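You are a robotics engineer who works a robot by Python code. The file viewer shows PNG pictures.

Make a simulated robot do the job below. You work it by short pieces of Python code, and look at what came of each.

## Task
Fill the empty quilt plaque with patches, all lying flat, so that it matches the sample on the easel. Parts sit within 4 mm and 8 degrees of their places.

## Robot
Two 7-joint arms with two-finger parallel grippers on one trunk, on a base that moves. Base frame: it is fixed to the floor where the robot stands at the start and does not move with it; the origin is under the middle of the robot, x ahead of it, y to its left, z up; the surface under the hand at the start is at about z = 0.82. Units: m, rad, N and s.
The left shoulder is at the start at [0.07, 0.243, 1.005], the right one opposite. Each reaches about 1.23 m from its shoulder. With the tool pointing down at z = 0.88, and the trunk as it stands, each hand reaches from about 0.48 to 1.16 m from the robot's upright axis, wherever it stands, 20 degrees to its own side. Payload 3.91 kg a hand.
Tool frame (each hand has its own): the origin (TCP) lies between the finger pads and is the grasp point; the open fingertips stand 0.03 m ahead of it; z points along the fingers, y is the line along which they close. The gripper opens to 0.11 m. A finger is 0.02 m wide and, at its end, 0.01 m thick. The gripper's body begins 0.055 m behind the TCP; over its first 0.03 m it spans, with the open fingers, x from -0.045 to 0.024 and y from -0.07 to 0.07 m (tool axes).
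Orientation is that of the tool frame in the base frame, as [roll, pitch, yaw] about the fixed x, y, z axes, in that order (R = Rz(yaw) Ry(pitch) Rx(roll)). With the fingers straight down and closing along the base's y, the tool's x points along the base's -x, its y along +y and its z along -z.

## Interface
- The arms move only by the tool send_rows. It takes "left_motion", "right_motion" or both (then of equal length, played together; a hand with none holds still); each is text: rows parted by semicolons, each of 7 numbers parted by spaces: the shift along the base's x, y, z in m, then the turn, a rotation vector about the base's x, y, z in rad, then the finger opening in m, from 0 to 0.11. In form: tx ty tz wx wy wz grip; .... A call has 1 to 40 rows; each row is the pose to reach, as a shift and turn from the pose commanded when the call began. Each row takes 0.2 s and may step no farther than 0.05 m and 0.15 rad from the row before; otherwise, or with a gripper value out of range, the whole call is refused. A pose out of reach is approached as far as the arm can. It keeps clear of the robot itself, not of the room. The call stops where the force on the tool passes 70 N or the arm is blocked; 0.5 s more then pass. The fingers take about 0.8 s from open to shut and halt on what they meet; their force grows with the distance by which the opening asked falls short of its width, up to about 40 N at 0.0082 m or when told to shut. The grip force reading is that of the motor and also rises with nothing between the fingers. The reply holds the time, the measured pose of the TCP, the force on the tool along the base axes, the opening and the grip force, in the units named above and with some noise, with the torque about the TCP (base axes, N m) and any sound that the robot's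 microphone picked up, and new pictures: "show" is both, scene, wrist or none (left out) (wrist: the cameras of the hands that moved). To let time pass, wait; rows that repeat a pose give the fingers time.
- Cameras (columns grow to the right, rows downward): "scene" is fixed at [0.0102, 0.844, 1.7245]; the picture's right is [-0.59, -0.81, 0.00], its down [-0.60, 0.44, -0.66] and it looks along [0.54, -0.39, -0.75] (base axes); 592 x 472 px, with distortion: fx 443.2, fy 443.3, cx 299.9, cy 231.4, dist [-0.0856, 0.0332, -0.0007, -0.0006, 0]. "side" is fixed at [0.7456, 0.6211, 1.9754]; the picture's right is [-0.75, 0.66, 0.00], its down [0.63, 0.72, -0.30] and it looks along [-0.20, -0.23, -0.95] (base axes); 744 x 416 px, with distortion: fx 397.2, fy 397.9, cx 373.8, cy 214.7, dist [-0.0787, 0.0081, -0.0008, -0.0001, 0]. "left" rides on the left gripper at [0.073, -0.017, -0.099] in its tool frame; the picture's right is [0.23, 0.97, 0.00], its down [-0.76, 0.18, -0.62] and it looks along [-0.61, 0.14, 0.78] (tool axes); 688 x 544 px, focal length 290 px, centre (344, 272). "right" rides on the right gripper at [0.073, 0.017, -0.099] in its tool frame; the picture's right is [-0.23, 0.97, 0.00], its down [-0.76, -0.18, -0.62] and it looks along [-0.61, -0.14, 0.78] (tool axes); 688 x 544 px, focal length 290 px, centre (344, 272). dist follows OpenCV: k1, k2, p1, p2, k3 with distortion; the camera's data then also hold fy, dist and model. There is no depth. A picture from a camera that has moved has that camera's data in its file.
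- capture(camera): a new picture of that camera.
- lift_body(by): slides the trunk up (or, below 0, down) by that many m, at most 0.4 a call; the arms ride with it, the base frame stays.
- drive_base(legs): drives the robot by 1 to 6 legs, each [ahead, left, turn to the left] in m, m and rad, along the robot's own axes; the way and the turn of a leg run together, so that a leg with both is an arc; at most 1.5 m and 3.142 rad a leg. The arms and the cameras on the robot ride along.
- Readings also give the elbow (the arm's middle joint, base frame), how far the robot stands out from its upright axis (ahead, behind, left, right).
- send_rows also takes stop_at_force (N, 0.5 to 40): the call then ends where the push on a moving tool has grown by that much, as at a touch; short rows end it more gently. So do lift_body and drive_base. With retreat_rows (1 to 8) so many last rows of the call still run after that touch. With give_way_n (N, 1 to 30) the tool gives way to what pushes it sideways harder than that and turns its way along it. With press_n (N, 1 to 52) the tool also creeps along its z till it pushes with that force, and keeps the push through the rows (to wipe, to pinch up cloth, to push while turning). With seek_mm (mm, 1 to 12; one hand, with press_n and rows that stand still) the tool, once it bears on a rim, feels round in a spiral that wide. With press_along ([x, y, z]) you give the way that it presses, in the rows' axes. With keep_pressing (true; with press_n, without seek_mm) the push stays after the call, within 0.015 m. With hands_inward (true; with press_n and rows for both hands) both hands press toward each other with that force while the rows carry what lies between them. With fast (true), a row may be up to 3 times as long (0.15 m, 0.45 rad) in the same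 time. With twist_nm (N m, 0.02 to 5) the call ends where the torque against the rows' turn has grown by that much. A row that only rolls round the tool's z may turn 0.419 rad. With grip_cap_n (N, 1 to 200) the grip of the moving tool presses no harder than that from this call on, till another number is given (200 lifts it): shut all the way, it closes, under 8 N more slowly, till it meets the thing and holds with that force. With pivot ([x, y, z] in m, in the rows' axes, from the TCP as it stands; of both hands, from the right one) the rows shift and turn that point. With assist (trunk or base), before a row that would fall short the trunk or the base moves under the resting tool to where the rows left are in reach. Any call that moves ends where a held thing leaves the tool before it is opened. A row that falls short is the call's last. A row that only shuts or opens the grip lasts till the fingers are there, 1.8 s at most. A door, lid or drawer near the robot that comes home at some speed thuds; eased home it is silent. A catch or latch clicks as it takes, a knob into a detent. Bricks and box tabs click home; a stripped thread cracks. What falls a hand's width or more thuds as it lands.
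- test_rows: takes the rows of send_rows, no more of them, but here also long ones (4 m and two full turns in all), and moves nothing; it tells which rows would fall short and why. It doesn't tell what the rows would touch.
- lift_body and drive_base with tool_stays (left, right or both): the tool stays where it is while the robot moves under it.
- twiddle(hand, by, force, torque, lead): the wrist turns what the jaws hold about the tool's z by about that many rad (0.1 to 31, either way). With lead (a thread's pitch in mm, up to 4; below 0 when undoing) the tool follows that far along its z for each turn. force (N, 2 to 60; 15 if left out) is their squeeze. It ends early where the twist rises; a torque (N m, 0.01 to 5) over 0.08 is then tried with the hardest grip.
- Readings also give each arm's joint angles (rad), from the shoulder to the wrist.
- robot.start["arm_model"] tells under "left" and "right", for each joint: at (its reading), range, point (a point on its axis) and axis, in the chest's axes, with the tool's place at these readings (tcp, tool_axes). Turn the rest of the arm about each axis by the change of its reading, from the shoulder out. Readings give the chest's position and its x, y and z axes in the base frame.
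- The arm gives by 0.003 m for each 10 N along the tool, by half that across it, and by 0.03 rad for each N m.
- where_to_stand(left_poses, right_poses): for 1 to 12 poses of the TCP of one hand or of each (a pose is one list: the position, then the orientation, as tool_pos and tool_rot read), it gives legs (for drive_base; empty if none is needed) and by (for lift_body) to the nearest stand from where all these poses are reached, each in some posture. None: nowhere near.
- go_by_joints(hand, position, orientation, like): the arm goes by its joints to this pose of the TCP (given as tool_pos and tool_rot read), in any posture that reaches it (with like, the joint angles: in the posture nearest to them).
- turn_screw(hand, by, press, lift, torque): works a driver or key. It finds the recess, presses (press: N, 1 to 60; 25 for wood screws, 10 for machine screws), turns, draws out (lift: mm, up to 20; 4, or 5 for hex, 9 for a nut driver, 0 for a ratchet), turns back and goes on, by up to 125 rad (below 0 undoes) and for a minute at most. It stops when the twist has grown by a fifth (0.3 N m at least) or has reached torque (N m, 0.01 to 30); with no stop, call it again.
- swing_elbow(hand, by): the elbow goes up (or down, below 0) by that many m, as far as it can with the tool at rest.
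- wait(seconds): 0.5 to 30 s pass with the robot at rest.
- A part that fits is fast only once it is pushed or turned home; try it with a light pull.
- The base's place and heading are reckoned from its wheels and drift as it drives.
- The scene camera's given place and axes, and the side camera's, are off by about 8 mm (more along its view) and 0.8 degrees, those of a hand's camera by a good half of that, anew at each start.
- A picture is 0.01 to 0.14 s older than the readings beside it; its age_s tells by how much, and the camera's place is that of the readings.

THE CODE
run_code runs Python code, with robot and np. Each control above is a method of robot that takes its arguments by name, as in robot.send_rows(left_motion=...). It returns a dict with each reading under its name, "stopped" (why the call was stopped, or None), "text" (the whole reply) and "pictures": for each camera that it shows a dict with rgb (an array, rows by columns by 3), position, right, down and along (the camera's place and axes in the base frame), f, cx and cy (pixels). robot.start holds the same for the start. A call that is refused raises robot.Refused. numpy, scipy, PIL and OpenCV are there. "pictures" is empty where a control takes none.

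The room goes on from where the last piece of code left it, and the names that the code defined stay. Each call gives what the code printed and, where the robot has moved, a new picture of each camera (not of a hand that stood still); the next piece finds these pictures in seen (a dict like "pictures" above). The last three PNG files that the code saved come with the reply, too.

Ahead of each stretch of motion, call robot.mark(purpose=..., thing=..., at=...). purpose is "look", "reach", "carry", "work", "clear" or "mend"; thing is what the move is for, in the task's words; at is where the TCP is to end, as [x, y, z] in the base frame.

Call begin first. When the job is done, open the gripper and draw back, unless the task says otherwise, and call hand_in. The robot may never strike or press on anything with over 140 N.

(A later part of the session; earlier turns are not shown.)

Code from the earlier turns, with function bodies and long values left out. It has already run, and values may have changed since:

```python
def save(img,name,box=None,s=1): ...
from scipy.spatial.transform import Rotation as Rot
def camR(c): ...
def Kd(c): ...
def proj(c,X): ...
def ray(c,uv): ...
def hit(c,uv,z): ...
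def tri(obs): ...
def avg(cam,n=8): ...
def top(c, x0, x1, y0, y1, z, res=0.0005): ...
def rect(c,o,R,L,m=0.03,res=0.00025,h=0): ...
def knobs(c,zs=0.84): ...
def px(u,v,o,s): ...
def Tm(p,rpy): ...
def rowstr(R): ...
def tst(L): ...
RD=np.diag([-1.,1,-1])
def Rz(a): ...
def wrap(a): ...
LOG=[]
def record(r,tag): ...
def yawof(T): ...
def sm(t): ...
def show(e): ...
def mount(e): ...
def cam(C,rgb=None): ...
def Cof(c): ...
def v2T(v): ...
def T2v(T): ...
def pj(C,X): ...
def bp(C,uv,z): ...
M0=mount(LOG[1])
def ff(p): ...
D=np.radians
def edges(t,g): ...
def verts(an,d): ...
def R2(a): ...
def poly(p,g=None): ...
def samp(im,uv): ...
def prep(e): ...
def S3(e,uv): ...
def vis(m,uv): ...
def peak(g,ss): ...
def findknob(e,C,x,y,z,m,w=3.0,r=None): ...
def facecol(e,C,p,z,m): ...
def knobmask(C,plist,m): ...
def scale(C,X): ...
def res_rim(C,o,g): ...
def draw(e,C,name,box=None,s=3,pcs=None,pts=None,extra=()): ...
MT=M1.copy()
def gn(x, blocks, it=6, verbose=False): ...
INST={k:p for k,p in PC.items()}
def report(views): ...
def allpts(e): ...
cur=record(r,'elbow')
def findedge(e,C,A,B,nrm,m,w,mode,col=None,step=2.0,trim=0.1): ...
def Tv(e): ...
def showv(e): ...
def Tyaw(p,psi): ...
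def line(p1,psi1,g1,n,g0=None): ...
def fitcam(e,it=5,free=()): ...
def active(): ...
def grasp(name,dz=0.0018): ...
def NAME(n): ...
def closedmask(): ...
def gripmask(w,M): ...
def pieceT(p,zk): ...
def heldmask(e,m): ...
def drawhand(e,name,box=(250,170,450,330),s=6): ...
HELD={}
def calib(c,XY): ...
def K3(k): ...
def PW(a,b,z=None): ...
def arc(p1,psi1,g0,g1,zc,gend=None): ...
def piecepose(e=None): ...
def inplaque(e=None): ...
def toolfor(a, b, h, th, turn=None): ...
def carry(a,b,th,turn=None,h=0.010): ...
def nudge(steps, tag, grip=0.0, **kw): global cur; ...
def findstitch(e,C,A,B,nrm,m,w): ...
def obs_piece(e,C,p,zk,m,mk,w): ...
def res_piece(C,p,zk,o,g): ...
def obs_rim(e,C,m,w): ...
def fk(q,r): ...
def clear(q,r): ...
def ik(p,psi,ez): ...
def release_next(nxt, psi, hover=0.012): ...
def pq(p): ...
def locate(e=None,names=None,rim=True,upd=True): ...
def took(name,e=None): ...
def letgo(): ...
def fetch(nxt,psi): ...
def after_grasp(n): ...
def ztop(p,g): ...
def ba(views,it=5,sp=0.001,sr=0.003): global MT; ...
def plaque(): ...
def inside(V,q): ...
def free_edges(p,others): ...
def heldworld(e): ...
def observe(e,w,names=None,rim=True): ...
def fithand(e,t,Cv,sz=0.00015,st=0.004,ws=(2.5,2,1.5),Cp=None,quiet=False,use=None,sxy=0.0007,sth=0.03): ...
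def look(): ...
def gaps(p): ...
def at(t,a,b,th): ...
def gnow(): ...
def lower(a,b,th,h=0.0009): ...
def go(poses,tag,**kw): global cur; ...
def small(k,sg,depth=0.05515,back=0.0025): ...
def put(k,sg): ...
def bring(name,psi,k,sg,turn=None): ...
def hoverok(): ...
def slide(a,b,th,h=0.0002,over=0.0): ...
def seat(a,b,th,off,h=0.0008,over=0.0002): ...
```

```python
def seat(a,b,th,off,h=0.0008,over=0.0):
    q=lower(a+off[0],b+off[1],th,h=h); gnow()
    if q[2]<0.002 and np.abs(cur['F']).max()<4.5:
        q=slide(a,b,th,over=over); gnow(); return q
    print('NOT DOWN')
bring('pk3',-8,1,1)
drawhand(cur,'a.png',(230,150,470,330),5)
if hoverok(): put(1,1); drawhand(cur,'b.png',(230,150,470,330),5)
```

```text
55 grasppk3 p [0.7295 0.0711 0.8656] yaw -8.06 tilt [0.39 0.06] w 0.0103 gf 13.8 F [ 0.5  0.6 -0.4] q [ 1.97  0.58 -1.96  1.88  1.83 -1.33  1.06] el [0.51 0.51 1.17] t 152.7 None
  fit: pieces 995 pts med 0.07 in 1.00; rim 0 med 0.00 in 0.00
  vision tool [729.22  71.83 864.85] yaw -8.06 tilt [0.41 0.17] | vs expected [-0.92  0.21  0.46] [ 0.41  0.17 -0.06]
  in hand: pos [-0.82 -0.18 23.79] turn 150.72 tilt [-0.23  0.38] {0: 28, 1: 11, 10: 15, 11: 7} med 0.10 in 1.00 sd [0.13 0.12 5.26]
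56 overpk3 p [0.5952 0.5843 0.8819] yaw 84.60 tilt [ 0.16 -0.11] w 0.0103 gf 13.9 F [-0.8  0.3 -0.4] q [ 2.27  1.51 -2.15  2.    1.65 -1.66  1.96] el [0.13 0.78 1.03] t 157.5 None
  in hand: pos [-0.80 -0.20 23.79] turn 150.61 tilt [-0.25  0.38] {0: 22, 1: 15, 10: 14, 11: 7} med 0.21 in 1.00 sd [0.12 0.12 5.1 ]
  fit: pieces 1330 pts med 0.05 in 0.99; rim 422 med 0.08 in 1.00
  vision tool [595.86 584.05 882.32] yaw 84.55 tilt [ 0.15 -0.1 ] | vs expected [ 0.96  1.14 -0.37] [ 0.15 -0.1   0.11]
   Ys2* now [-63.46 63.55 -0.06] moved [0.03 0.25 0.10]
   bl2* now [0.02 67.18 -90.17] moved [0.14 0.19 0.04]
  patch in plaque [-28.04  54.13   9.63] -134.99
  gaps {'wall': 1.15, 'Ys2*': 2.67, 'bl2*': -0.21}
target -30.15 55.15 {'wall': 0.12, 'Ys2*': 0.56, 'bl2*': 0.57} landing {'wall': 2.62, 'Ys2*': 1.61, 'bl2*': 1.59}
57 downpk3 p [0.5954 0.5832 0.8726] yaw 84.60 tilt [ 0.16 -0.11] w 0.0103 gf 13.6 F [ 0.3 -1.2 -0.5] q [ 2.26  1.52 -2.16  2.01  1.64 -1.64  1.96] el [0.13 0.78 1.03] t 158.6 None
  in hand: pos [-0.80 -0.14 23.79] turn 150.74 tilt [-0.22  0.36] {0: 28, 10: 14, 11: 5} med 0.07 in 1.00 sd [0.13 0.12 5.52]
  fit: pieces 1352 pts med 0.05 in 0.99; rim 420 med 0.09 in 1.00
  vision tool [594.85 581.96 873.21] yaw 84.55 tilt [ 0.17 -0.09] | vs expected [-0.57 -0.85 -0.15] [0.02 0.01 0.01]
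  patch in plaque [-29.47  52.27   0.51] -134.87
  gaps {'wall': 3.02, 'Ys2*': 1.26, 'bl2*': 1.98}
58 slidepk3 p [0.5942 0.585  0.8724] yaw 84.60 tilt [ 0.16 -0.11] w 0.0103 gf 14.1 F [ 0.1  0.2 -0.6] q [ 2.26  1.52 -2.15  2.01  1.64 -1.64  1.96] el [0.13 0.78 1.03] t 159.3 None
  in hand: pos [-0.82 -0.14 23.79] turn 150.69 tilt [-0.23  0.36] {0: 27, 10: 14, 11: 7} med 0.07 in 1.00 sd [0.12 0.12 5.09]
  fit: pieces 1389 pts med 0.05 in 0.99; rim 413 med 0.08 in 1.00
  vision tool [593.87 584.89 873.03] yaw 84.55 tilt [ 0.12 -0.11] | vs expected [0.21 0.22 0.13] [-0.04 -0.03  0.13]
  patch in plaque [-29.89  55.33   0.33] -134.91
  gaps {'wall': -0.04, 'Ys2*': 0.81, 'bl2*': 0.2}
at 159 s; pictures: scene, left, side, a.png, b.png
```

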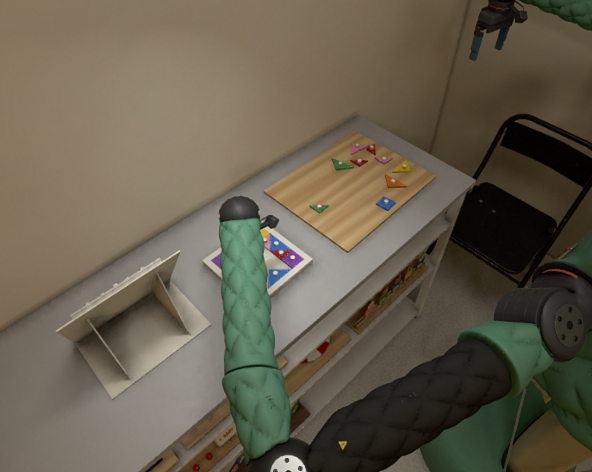

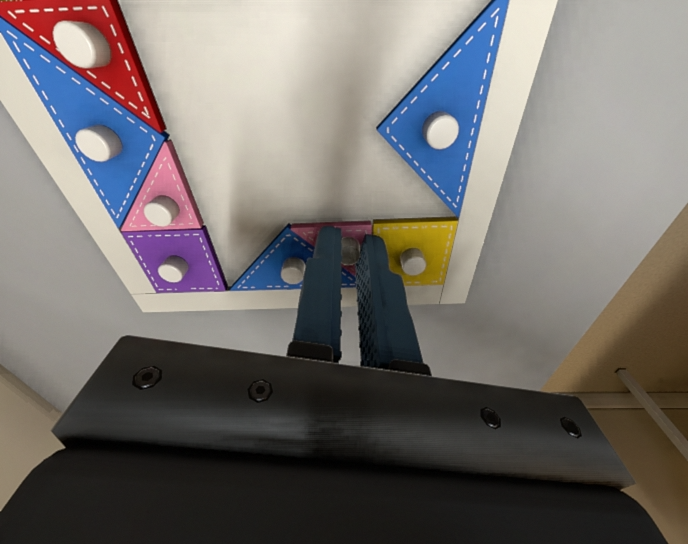

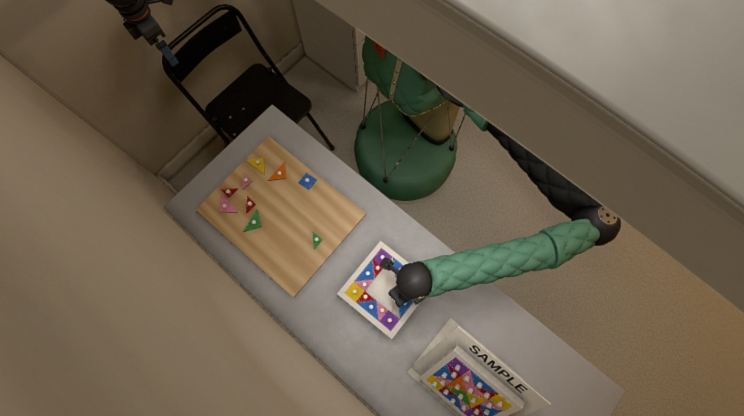

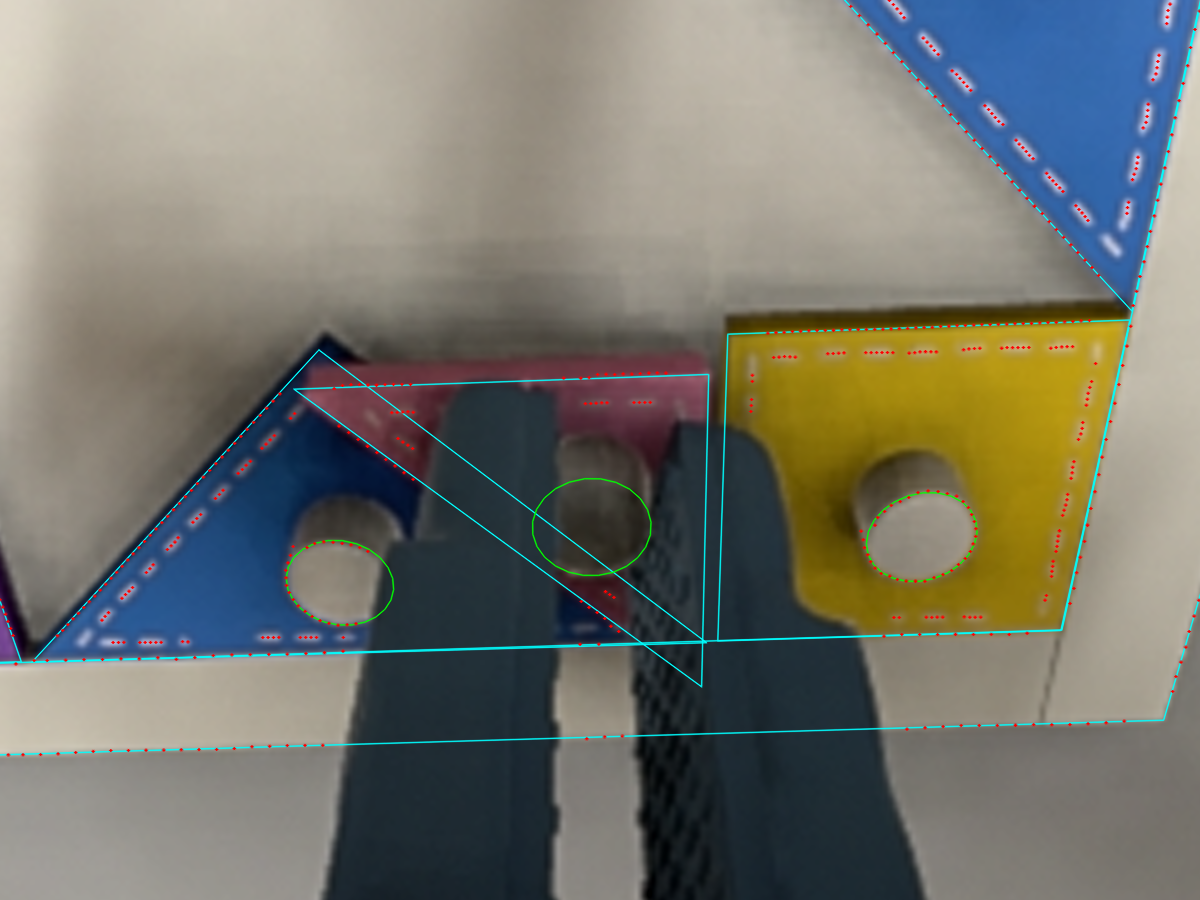

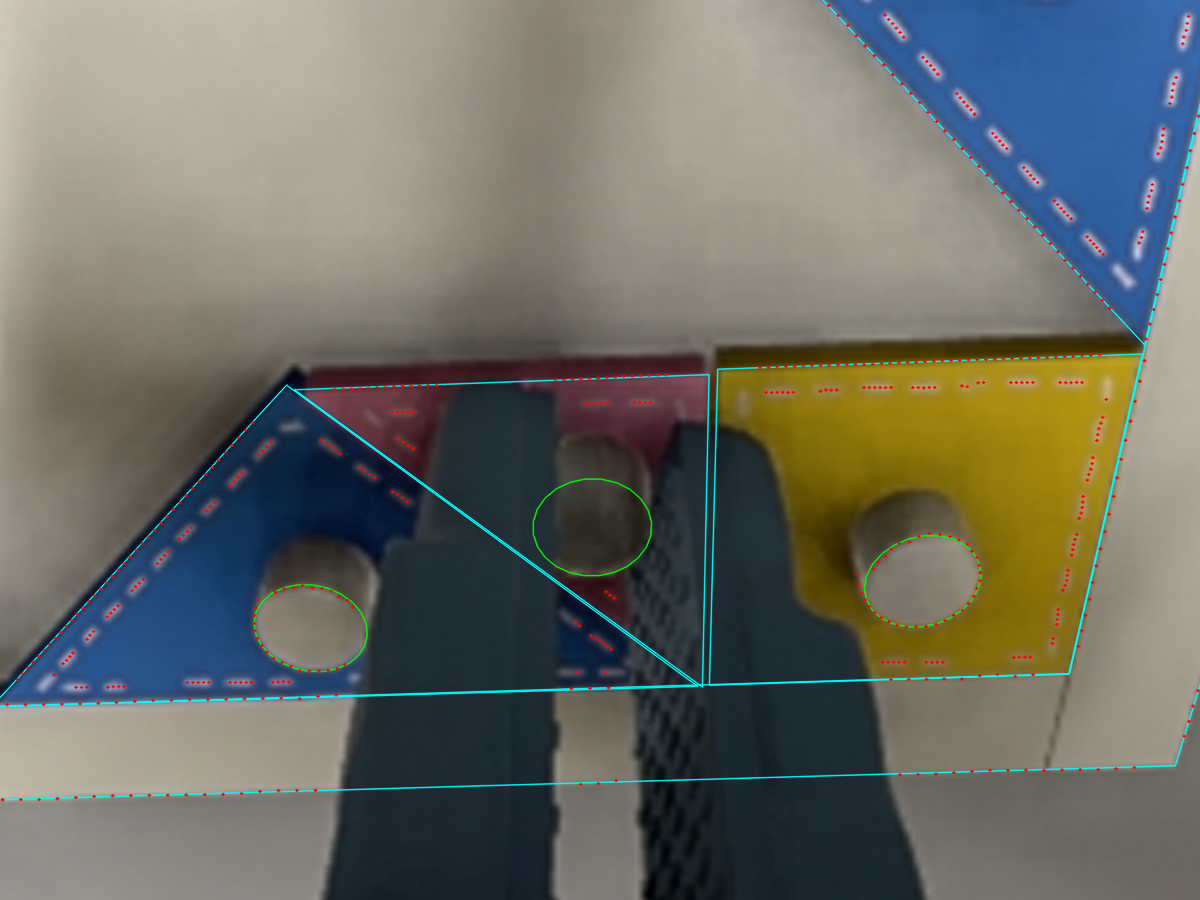

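```python
bring('rd2',50,2,-1)
drawhand(cur,'a.png',(230,150,470,330),5)
if hoverok(): put(2,-1); drawhand(cur,'b.png',(230,150,470,330),5)
```

```text
59 grasprd2 p [0.7795 0.0683 0.8657] yaw 50.05 tilt [0.3  0.09] w 0.0106 gf 17.6 F [-0.7  0.8 -0.1] q [ 1.96  0.54 -1.97  1.76  1.86 -1.33  1.99] el [0.52 0.49 1.17] t 166.5 None
  fit: pieces 1054 pts med 0.10 in 0.99; rim 47 med 0.45 in 0.77
  vision tool [778.22  70.   864.67] yaw 50.00 tilt [ 0.28 -0.01] | vs expected [-0.73  0.6   0.27] [ 0.28 -0.01  0.  ]
  in hand: pos [-0.89 -0.12 23.57] turn 91.04 tilt [0.2  0.16] {0: 24, 2: 4, 10: 17, 11: 8} med 0.03 in 1.00 sd [0.13 0.16 8.44]
60 overrd2 p [0.5764 0.5565 0.8812] yaw -35.84 tilt [-0.23  0.23] w 0.0106 gf 16.5 F [ 0.4  0.  -0.6] q [ 2.1   1.52 -1.97  2.07  1.66 -1.68 -0.08] el [0.13 0.78 1.02] t 171.2 None
  in hand: pos [-0.98 -0.15 23.56] turn 91.00 tilt [0.2  0.16] {0: 26, 2: 4, 10: 20, 11: 8} med 0.03 in 1.00 sd [0.11 0.13 6.36]
  fit: pieces 1098 pts med 0.07 in 0.98; rim 431 med 0.08 in 1.00
  vision tool [577.38 556.35 881.72] yaw -35.84 tilt [-0.21  0.33] | vs expected [ 1.81 -0.96 -0.76] [-0.21  0.33  0.04]
   pk3* now [-29.99 55.03 -135.24] moved [-0.10 -0.30 -0.32]
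  patch in plaque [-51.14  28.48   9.25] 45.01
  gaps {'wall': 4.13, 'Ys2*': 2.35, 'bl3*': 1.86, 'pk3*': 2.58}
target -55.15 30.4 {'wall': 0.12, 'Ys2*': 0.43, 'bl3*': 0.39, 'pk3*': 1.09} landing {'wall': 2.62, 'Ys2*': 1.43, 'bl3*': 1.45, 'pk3*': 1.66}
61 downrd2 p [0.576  0.5567 0.8733] yaw -35.84 tilt [-0.23  0.23] w 0.0106 gf 17.8 F [ 1.   0.4 -0.6] q [ 2.09  1.53 -1.97  2.08  1.65 -1.66 -0.08] el [0.12 0.78 1.02] t 172.1 None
  in hand: pos [-0.99 -0.15 23.56] turn 91.01 tilt [0.18 0.15] {2: 5, 10: 20, 11: 8} med 0.04 in 1.00 sd [0.11 0.14 6.86]
  fit: pieces 1041 pts med 0.08 in 0.99; rim 414 med 0.08 in 1.00
  vision tool [576.03 556.69 873.51] yaw -35.83 tilt [-0.2   0.37] | vs expected [-0.34  0.04  0.5 ] [0.01 0.04 0.02]
  patch in plaque [-52.41  29.06   1.04] 45.03
  gaps {'wall': 2.85, 'Ys2*': 1.77, 'bl3*': 1.35, 'pk3*': 1.97}
62 sliderd2 p [0.5729 0.5568 0.8724] yaw -35.73 tilt [-0.23  0.23] w 0.0106 gf 17.6 F [-0.1  0.5  0.3] q [ 2.09  1.54 -1.97  2.08  1.65 -1.67 -0.08] el [0.12 0.78 1.01] t 173.0 None
  in hand: pos [-1.00 -0.15 23.55] turn 91.01 tilt [0.18 0.15] {2: 5, 10: 21, 11: 8} med 0.04 in 1.00 sd [0.11 0.14 6.85]
  fit: pieces 982 pts med 0.07 in 0.99; rim 398 med 0.08 in 1.00
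  vision tool [572.63 557.42 872.85] yaw -35.81 tilt [-0.23  0.3 ] | vs expected [-0.48 -0.12  0.18] [-0.03 -0.07  0.04]
  patch in plaque [-55.61  30.35   0.39] 45.05
  gaps {'wall': -0.35, 'Ys2*': 0.48, 'bl3*': -0.02, 'pk3*': 1.65}
at 173 s; pictures: scene, left, side, a.png, b.png
```

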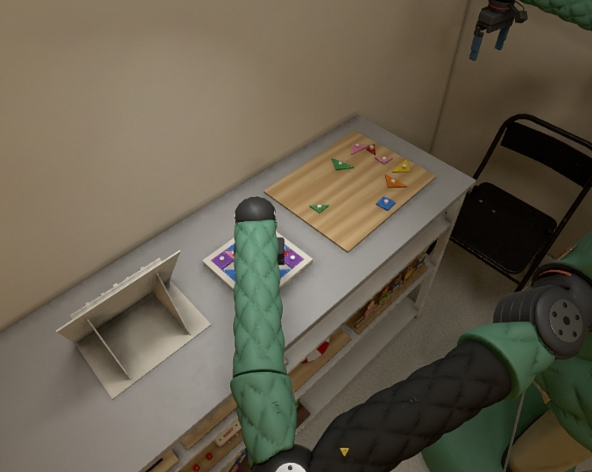

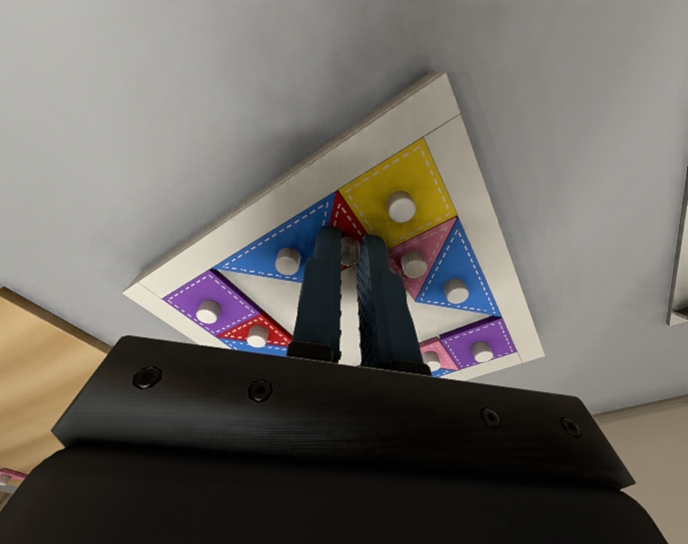

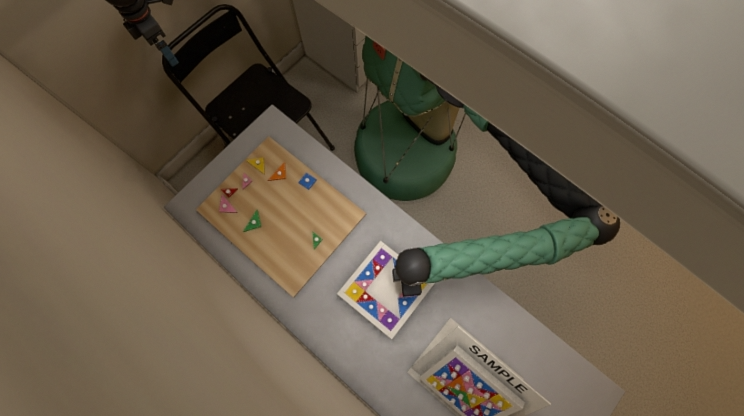

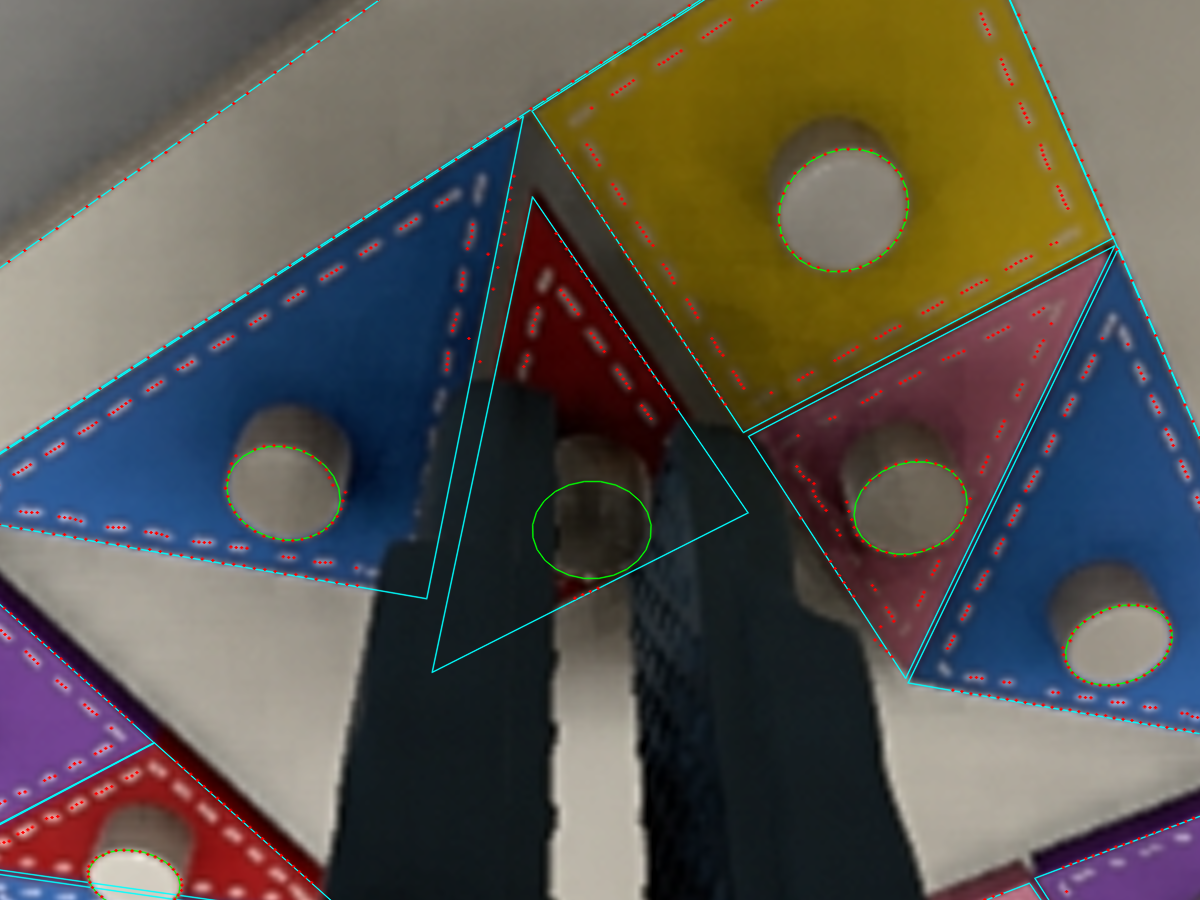

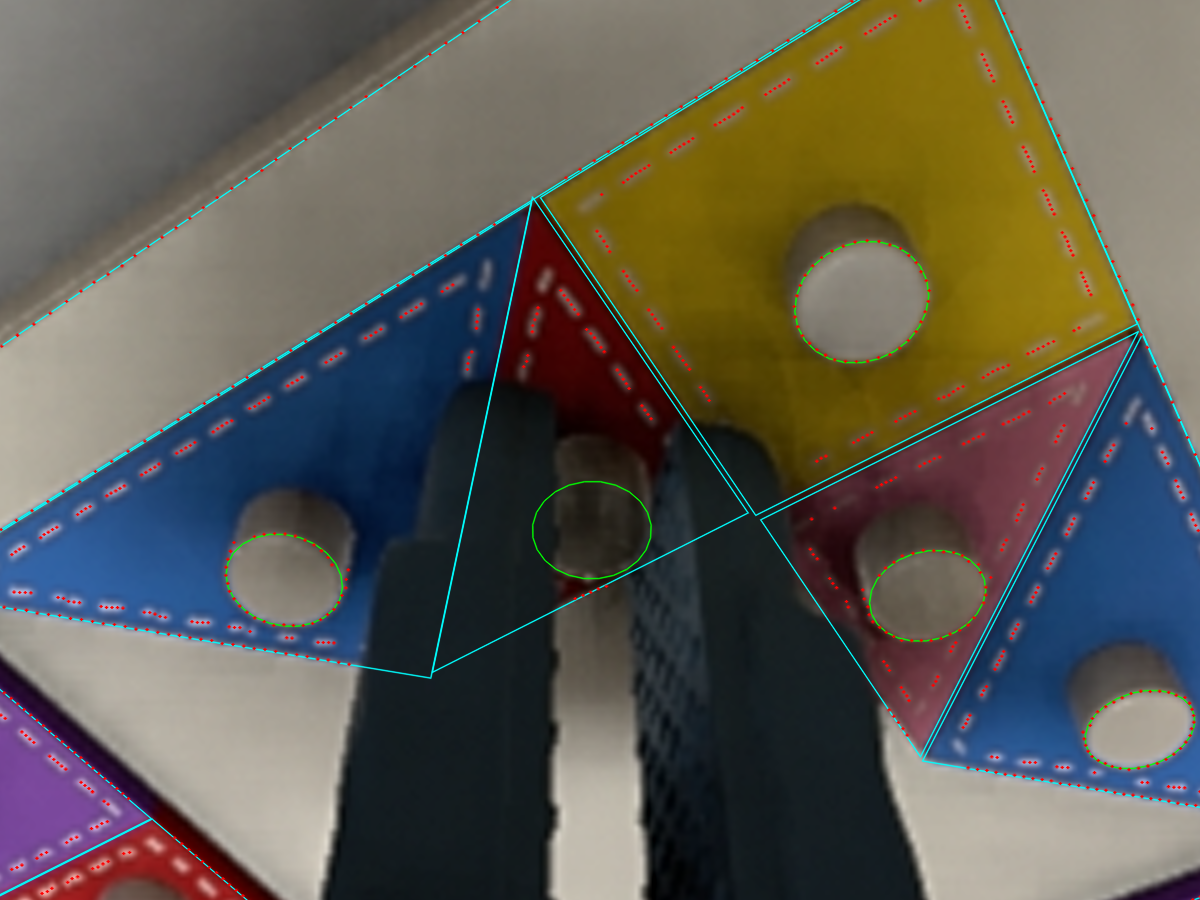

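```python
def go(poses,tag,**kw):
    global cur
    T0=Tv(cur); y0=cur['psi']+wrap(yawof(T0)-cur['psi'])
    Rt=Rot.from_matrix((Rz(y0)@RD)@T0[:3,:3].T); lev=kw.pop('level',0.7)
    R=[]; n=len(poses)
    for i,(p,psi,g) in enumerate(poses):
        k=min(1,(i+1)/min(n,3))*lev
        rv=(Rot.from_rotvec([0,0,psi-y0])*Rot.from_rotvec(Rt.as_rotvec()*k)).as_rotvec()
        if abs(rv[2]-(psi-y0))>3: a=np.linalg.norm(rv); rv=rv/a*(a-2*np.pi)
        R.append([*(np.array(p)-T0[:3,3]),*rv,g])
    if abs(poses[-1][1]-y0)>0.5:
        t=robot.test_rows(left_motion=rowstr(R))['text']
        assert t.startswith('every row'),t
    r=robot.send_rows(left_motion=rowstr(R),show='wrist',**kw)
    cur=record(r,tag); cur['Tx']=Tyaw(poses[-1][0],poses[-1][1]); cur['psi']=poses[-1][1]
    cur['c']=avg('left',2); show(cur)
    T2=Cof(cur['c'])@np.linalg.inv(M0)
    Tb=cur['T'].copy(); Tb[:3,3]=(cur['T'][:3,3]+T2[:3,3])/2; Tb[:3,:3]=Rot.from_matrix([cur['T'][:3,:3],T2[:3,:3]]).mean().as_matrix(); cur['Tb']=Tb
    Ti=Tb.copy()
    if not r['stopped']:
        Ti[:3,3]=(2*Tb[:3,3]+cur['Tx'][:3,3])/3; Ti[:3,:3]=Rot.from_matrix([Tb[:3,:3],Tb[:3,:3],cur['Tx'][:3,:3]]).mean().as_matrix()
    cur['C']=Ti@MT; cur['r']=r
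    for e in LOG[:-3]: e.pop('im',None)
    return cur
# refresh the remaining tray patches from the two latest tray pictures
def refresh(views):
    for e in views:
        e['names']=[k for k in e['names']]; observe(e,2.5)
        fr={k:0.001 for k in e['obs'] if INST[k]['where']=='tray' and INST[k].get('live',True) and sum(map(len,e['obs'][k].values()))>90}
        C=e['C'].copy()
        for k,v in fitcam(e,free=fr).items():
            print(e['tag'],k,((v[:2]-[INST[k]['x'],INST[k]['y']])*1e3).round(2),round(np.degrees(v[2]-INST[k]['th']),2)); INST[k].update(x=v[0],y=v[1],th=v[2])
        e['C']=C
refresh([LOG[55]])
bring('pk4',-90,2,1,turn=184)
drawhand(cur,'a.png',(230,150,470,330),5)
if hoverok(): put(2,1); drawhand(cur,'b.png',(230,150,470,330),5)
```

```text
grasppk3 pk4 [ 0.13 -0.14] -0.26
grasppk3 or [-0.09 -0.3 ] 0.07
grasppk3 yl [ 0.06 -0.3 ] 0.11
63 grasppk4 p [ 0.7426 -0.0013  0.8646] yaw -90.27 tilt [ 0.06 -0.09] w 0.0108 gf 13.2 F [-0.2 -0.2  1.1] q [ 1.88  0.47 -1.85  1.8   1.8  -1.38 -0.31] el [0.55 0.46 1.14] t 180.2 None
  fit: pieces 1087 pts med 0.09 in 0.99; rim 0 med 0.00 in 0.00
  vision tool [741.74  -2.35 864.3 ] yaw -90.23 tilt [0.09 0.04] | vs expected [-0.9   0.02 -0.09] [ 0.09  0.04 -0.23]
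  in hand: pos [1.14 -0.19 23.27] turn -129.23 tilt [-0.08 -0.04] {1: 10, 2: 40, 12: 26} med 0.06 in 1.00 sd [0.14 0.14 6.35]
64 overpk4 p [0.5871 0.4994 0.8818] yaw 94.23 tilt [-0.12  0.03] w 0.0105 gf 20.0 F [ 0.8 -0.8 -0.3] q [ 2.19  1.44 -2.09  2.12  1.68 -1.61  2.31] el [0.16 0.77 1.05] t 188.5 None
  in hand: pos [1.25 -0.11 23.25] turn -129.39 tilt [-0.11 -0.1 ] {1: 11, 2: 40, 12: 20} med 0.13 in 1.00 sd [0.13 0.13 6.23]
  fit: pieces 1639 pts med 0.07 in 0.98; rim 485 med 0.07 in 1.00
  vision tool [586.27 499.54 881.68] yaw 94.23 tilt [0.   0.07] | vs expected [ 0.03 -0.84 -0.5 ] [ 0.    0.07 -0.15]
   pk1* now [54.99 29.92 135.45] moved [-0.07 0.14 -0.16]
   pk2* now [30.41 -54.64 45.38] moved [-0.45 0.64 0.16]
  patch in plaque [-52.89 -29.38   9.52] -45.31
  gaps {'wall': 2.32, 'Ps2*': 1.46, 'bl3*': 1.76, 'rd1*': 1.39, 'rd2*': 3.18}
target -55.15 -30.05 {'wall': 0.12, 'Ps2*': 0.82, 'bl3*': 0.79, 'rd1*': 0.78, 'rd2*': 1.9} landing {'wall': 2.62, 'Ps2*': 1.87, 'bl3*': 1.82, 'rd1*': 1.83, 'rd2*': 2.93}
65 downpk4 p [0.5878 0.4995 0.8725] yaw 94.80 tilt [-0.07  0.2 ] w 0.0105 gf 19.5 F [-0.5 -0.5 -0.1] q [ 2.18  1.44 -2.09  2.12  1.67 -1.6   2.31] el [0.16 0.77 1.05] t 189.4 None
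  in hand: pos [1.13 -0.20 23.26] turn -129.15 tilt [-0.08 -0.03] {12: 16} med 0.09 in 1.00 sd [0.15 0.16 7.98]
  fit: pieces 1592 pts med 0.07 in 0.99; rim 488 med 0.07 in 1.00
  vision tool [587.04 500.23 872.83] yaw 94.75 tilt [-0.04  0.15] | vs expected [0.59 0.56 0.04] [-0.04  0.07  0.21]
  patch in plaque [-51.93 -28.74   0.65] -44.55
  gaps {'wall': 3.44, 'Ps2*': 1.92, 'bl3*': 1.94, 'rd1*': 2.19, 'rd2*': 3.04}
66 slidepk4 p [0.5845 0.4989 0.8721] yaw 94.29 tilt [-0.13  0.2 ] w 0.0105 gf 20.5 F [0.4 0.5 0.2] q [ 2.18  1.45 -2.09  2.13  1.67 -1.6   2.31] el [0.16 0.78 1.05] t 190.1 None
  in hand: pos [1.14 -0.20 23.27] turn -129.23 tilt [-0.08 -0.04] {12: 16} med 0.10 in 1.00 sd [0.15 0.16 8.12]
  fit: pieces 1562 pts med 0.07 in 0.99; rim 469 med 0.08 in 1.00
  vision tool [583.91 498.58 873.09] yaw 94.24 tilt [-0.09  0.2 ] | vs expected [-0.19  0.21  0.72] [-0.05  0.05 -0.06]
  patch in plaque [-55.34 -29.84   0.92] -45.14
  gaps {'wall': -0.1, 'Ps2*': 1.05, 'bl3*': 0.44, 'rd1*': 0.97, 'rd2*': 1.7}
at 190 s; pictures: scene, left, side, a.png, b.png
```

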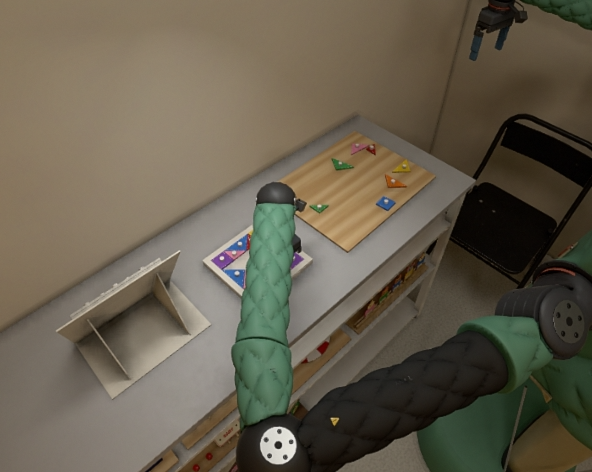

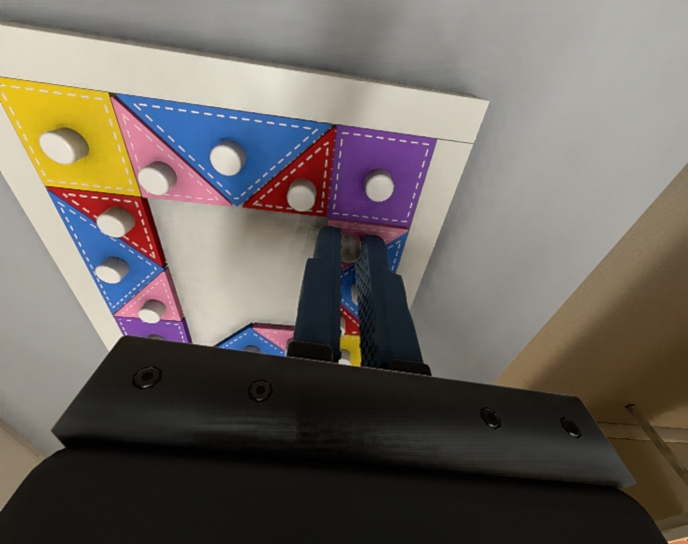

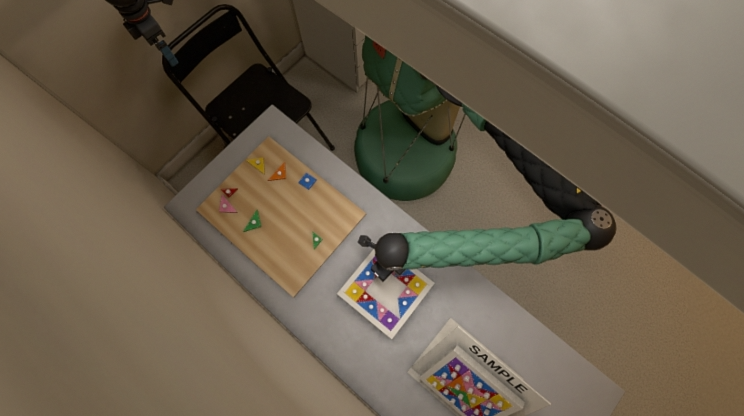

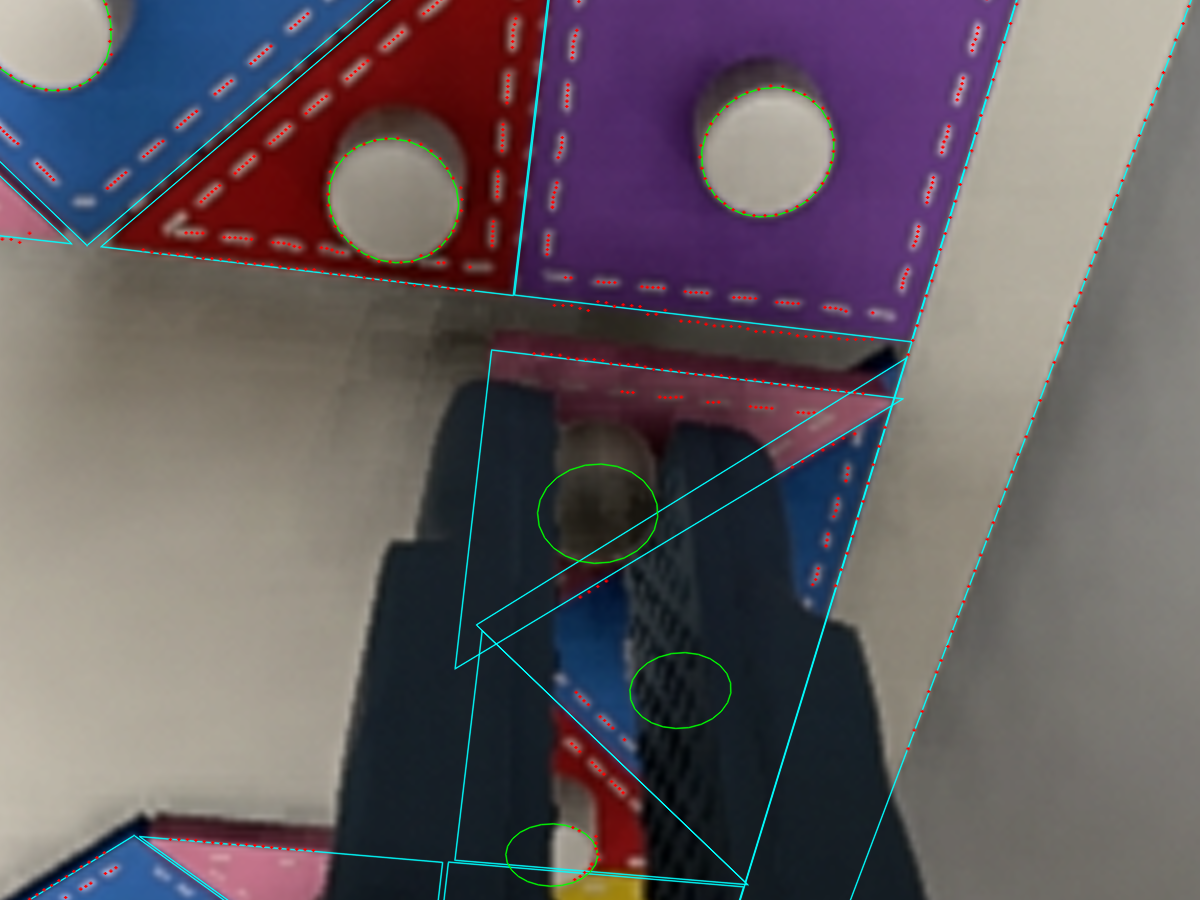

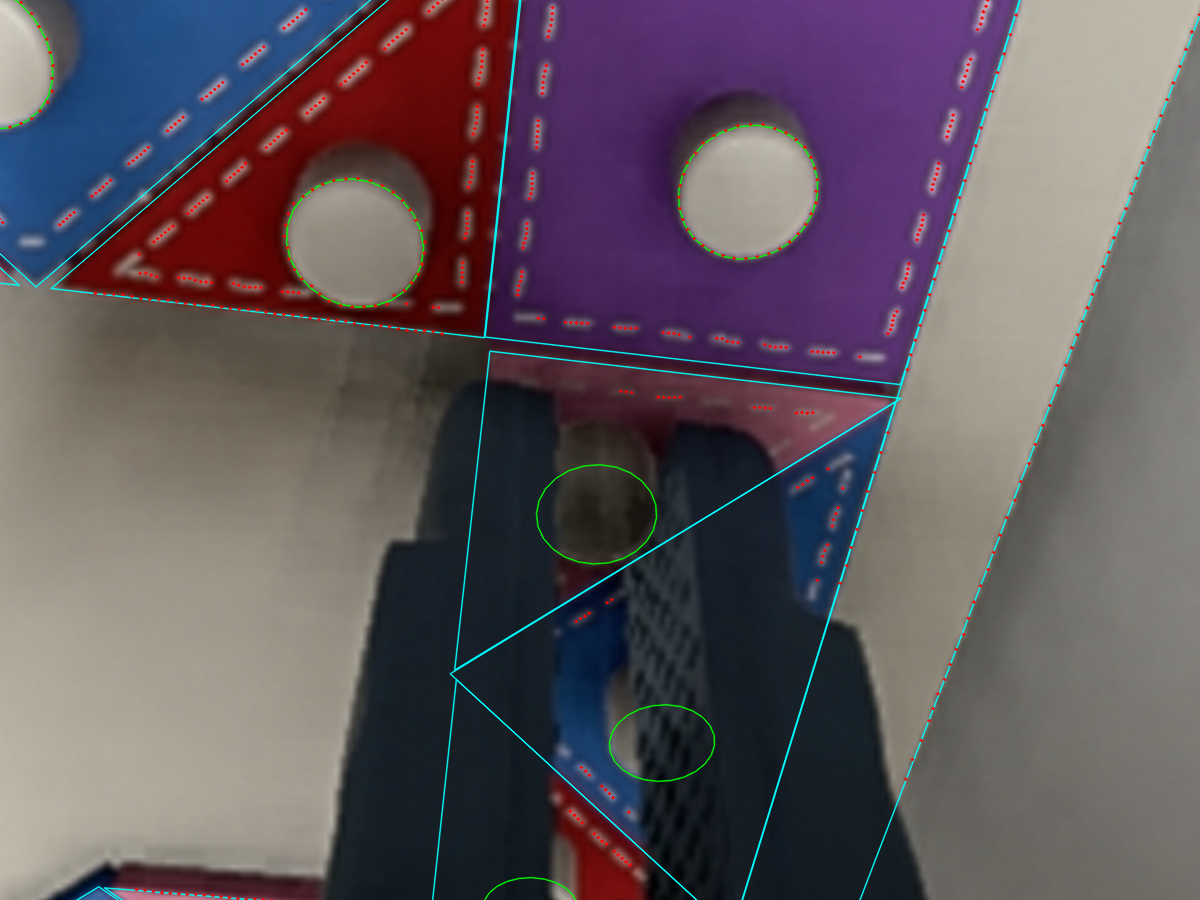

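```python
refresh([LOG[63]])
print(gaps(INST['rd4']) if False else '',[ (k,round(INST[k]['x'],4),round(INST[k]['y'],4),round(np.degrees(INST[k]['th']),1)) for k in ['rd4','pkB','gr','or','yl']])
bring('rd4',72,1,-1)
drawhand(cur,'a.png',(230,150,470,330),5)
if hoverok(): put(1,-1); drawhand(cur,'b.png',(230,150,470,330),5)
```

```text
grasppk4 rd4 [ 0.26 -0.03] 0.12
grasppk4 pkB [0.47 0.13] -0.17
grasppk4 or [-0.2   0.26] 0.01
grasppk4 yl [-0.21  0.25] -0.01
 [('rd4', np.float64(0.8084), np.float64(-0.008), np.float64(51.0)), ('pkB', np.float64(0.8436), np.float64(0.0238), np.float64(1.7)), ('gr', np.float64(0.8041), np.float64(0.1267), np.float64(111.8)), ('or', np.float64(0.6484), np.float64(0.0493), np.float64(101.4)), ('yl', np.float64(0.6786), np.float64(-0.0276), np.float64(192.2))]
67 grasprd4 p [ 0.8081 -0.008   0.8633] yaw 71.94 tilt [ 0.32 -0.14] w 0.0106 gf 17.5 F [ 1.1 -0.6  2.8] q [ 1.92  0.39 -1.94  1.62  1.88 -1.33  2.38] el [0.56 0.41 1.17] t 197.4 None
  fit: pieces 694 pts med 0.07 in 0.98; rim 0 med 0.00 in 0.00
  vision tool [807.83  -8.19 864.41] yaw 71.80 tilt [ 0.15 -0.17] | vs expected [-0.6  -0.16  0.01] [ 0.15 -0.17 -0.2 ]
  in hand: pos [-1.22 -0.13 23.32] turn -20.56 tilt [ 0.19 -0.13] {0: 5, 1: 16, 2: 11, 11: 15, 12: 5} med 0.09 in 1.00 sd [0.12 0.15 6.01]
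68 overrd4 p [0.65   0.5947 0.8832] yaw -13.84 tilt [ 0.16 -0.22] w 0.0106 gf 17.9 F [ 0.  -0.4 -0.4] q [ 2.05  1.42 -1.96  1.88  1.65 -1.62  0.2 ] el [0.18 0.77 1.04] t 203.0 None
  in hand: pos [-1.39 -0.15 23.29] turn -20.86 tilt [ 0.17 -0.15] {0: 5, 1: 21, 2: 12, 11: 21, 12: 4} med 0.17 in 0.92 sd [0.1  0.14 5.94]
  fit: pieces 2079 pts med 0.06 in 0.99; rim 358 med 0.11 in 0.98
  vision tool [652.13 595.   882.46] yaw -13.86 tilt [ 0.13 -0.25] | vs expected [0.89 0.62 0.23] [ 0.13 -0.25  0.43]
   Ys1* now [63.57 -63.59 -0.25] moved [0.07 -0.02 -0.26]
   Ys2* now [-63.61 63.49 0.05] moved [-0.13 -0.09 0.07]
   bl3* now [-67.17 0.34 0.08] moved [-0.10 -0.14 0.07]
   pk3* now [-30.09 54.96 -135.09] moved [-0.15 -0.04 0.03]
   rd2* now [-55.27 30.22 44.81] moved [0.34 -0.13 -0.24]
   pk4* now [-54.99 -29.79 -45.33] moved [0.35 0.05 -0.19]
  patch in plaque [30.14 53.55 10.26] -44.88
  gaps {'wall': 1.69, 'Ps1*': 0.1, 'bl2*': 1.62, 'pk1*': 0.68, 'pk3*': 2.5}
target 29.9 55.15 {'wall': 0.12, 'Ps1*': 0.36, 'bl2*': 0.38, 'pk1*': 1.37, 'pk3*': 1.47} landing {'wall': 2.62, 'Ps1*': 1.41, 'bl2*': 1.41, 'pk1*': 1.99, 'pk3*': 2.17}
69 downrd4 p [0.651  0.5945 0.873 ] yaw -14.30 tilt [ 0.17 -0.16] w 0.0106 gf 18.3 F [1.6 0.2 1. ] q [ 2.04  1.43 -1.96  1.88  1.65 -1.61  0.19] el [0.18 0.77 1.04] t 204.0 None
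  in hand: pos [-1.41 -0.15 23.30] turn -20.77 tilt [ 0.18 -0.14] {2: 11, 11: 22, 12: 5} med 0.09 in 1.00 sd [0.11 0.14 6.48]
  fit: pieces 2099 pts med 0.06 in 0.99; rim 328 med 0.09 in 0.99
  vision tool [651.21 593.73 872.46] yaw -14.35 tilt [ 0.09 -0.16] | vs expected [-0.12 -0.37 -0.62] [-0.04  0.09 -0.37]
   Ys1* now [63.55 -63.55 0.24] moved [-0.02 0.04 0.49]
  patch in plaque [28.99 52.43  0.25] -45.27
  gaps {'wall': 2.89, 'Ps1*': 1.32, 'bl2*': 1.62, 'pk1*': 1.91, 'pk3*': 2.3}
70 sliderd4 p [0.6505 0.596  0.8725] yaw -13.78 tilt [ 0.02 -0.06] w 0.0106 gf 17.4 F [-0.7 -0.8 -0.2] q [ 2.03  1.43 -1.96  1.88  1.65 -1.61  0.2 ] el [0.17 0.77 1.04] t 204.8 None
  in hand: pos [-1.41 -0.15 23.30] turn -20.77 tilt [ 0.18 -0.14] {2: 11, 11: 22, 12: 5} med 0.09 in 1.00 sd [0.11 0.14 6.47]
  fit: pieces 2027 pts med 0.06 in 0.99; rim 315 med 0.09 in 0.99
  vision tool [651.4  595.92 872.52] yaw -13.84 tilt [ 0.01 -0.14] | vs expected [-0.24 -0.64  0.12] [-0.09  0.03  0.24]
   Ys1* now [63.62 -63.53 -0.18] moved [0.07 0.02 -0.42]
  patch in plaque [29.54 54.54  0.32] -44.76
  gaps {'wall': 0.68, 'Ps1*': 0.67, 'bl2*': 0.5, 'pk1*': 1.25, 'pk3*': 1.49}
at 205 s; pictures: scene, left, side, a.png, b.png
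```

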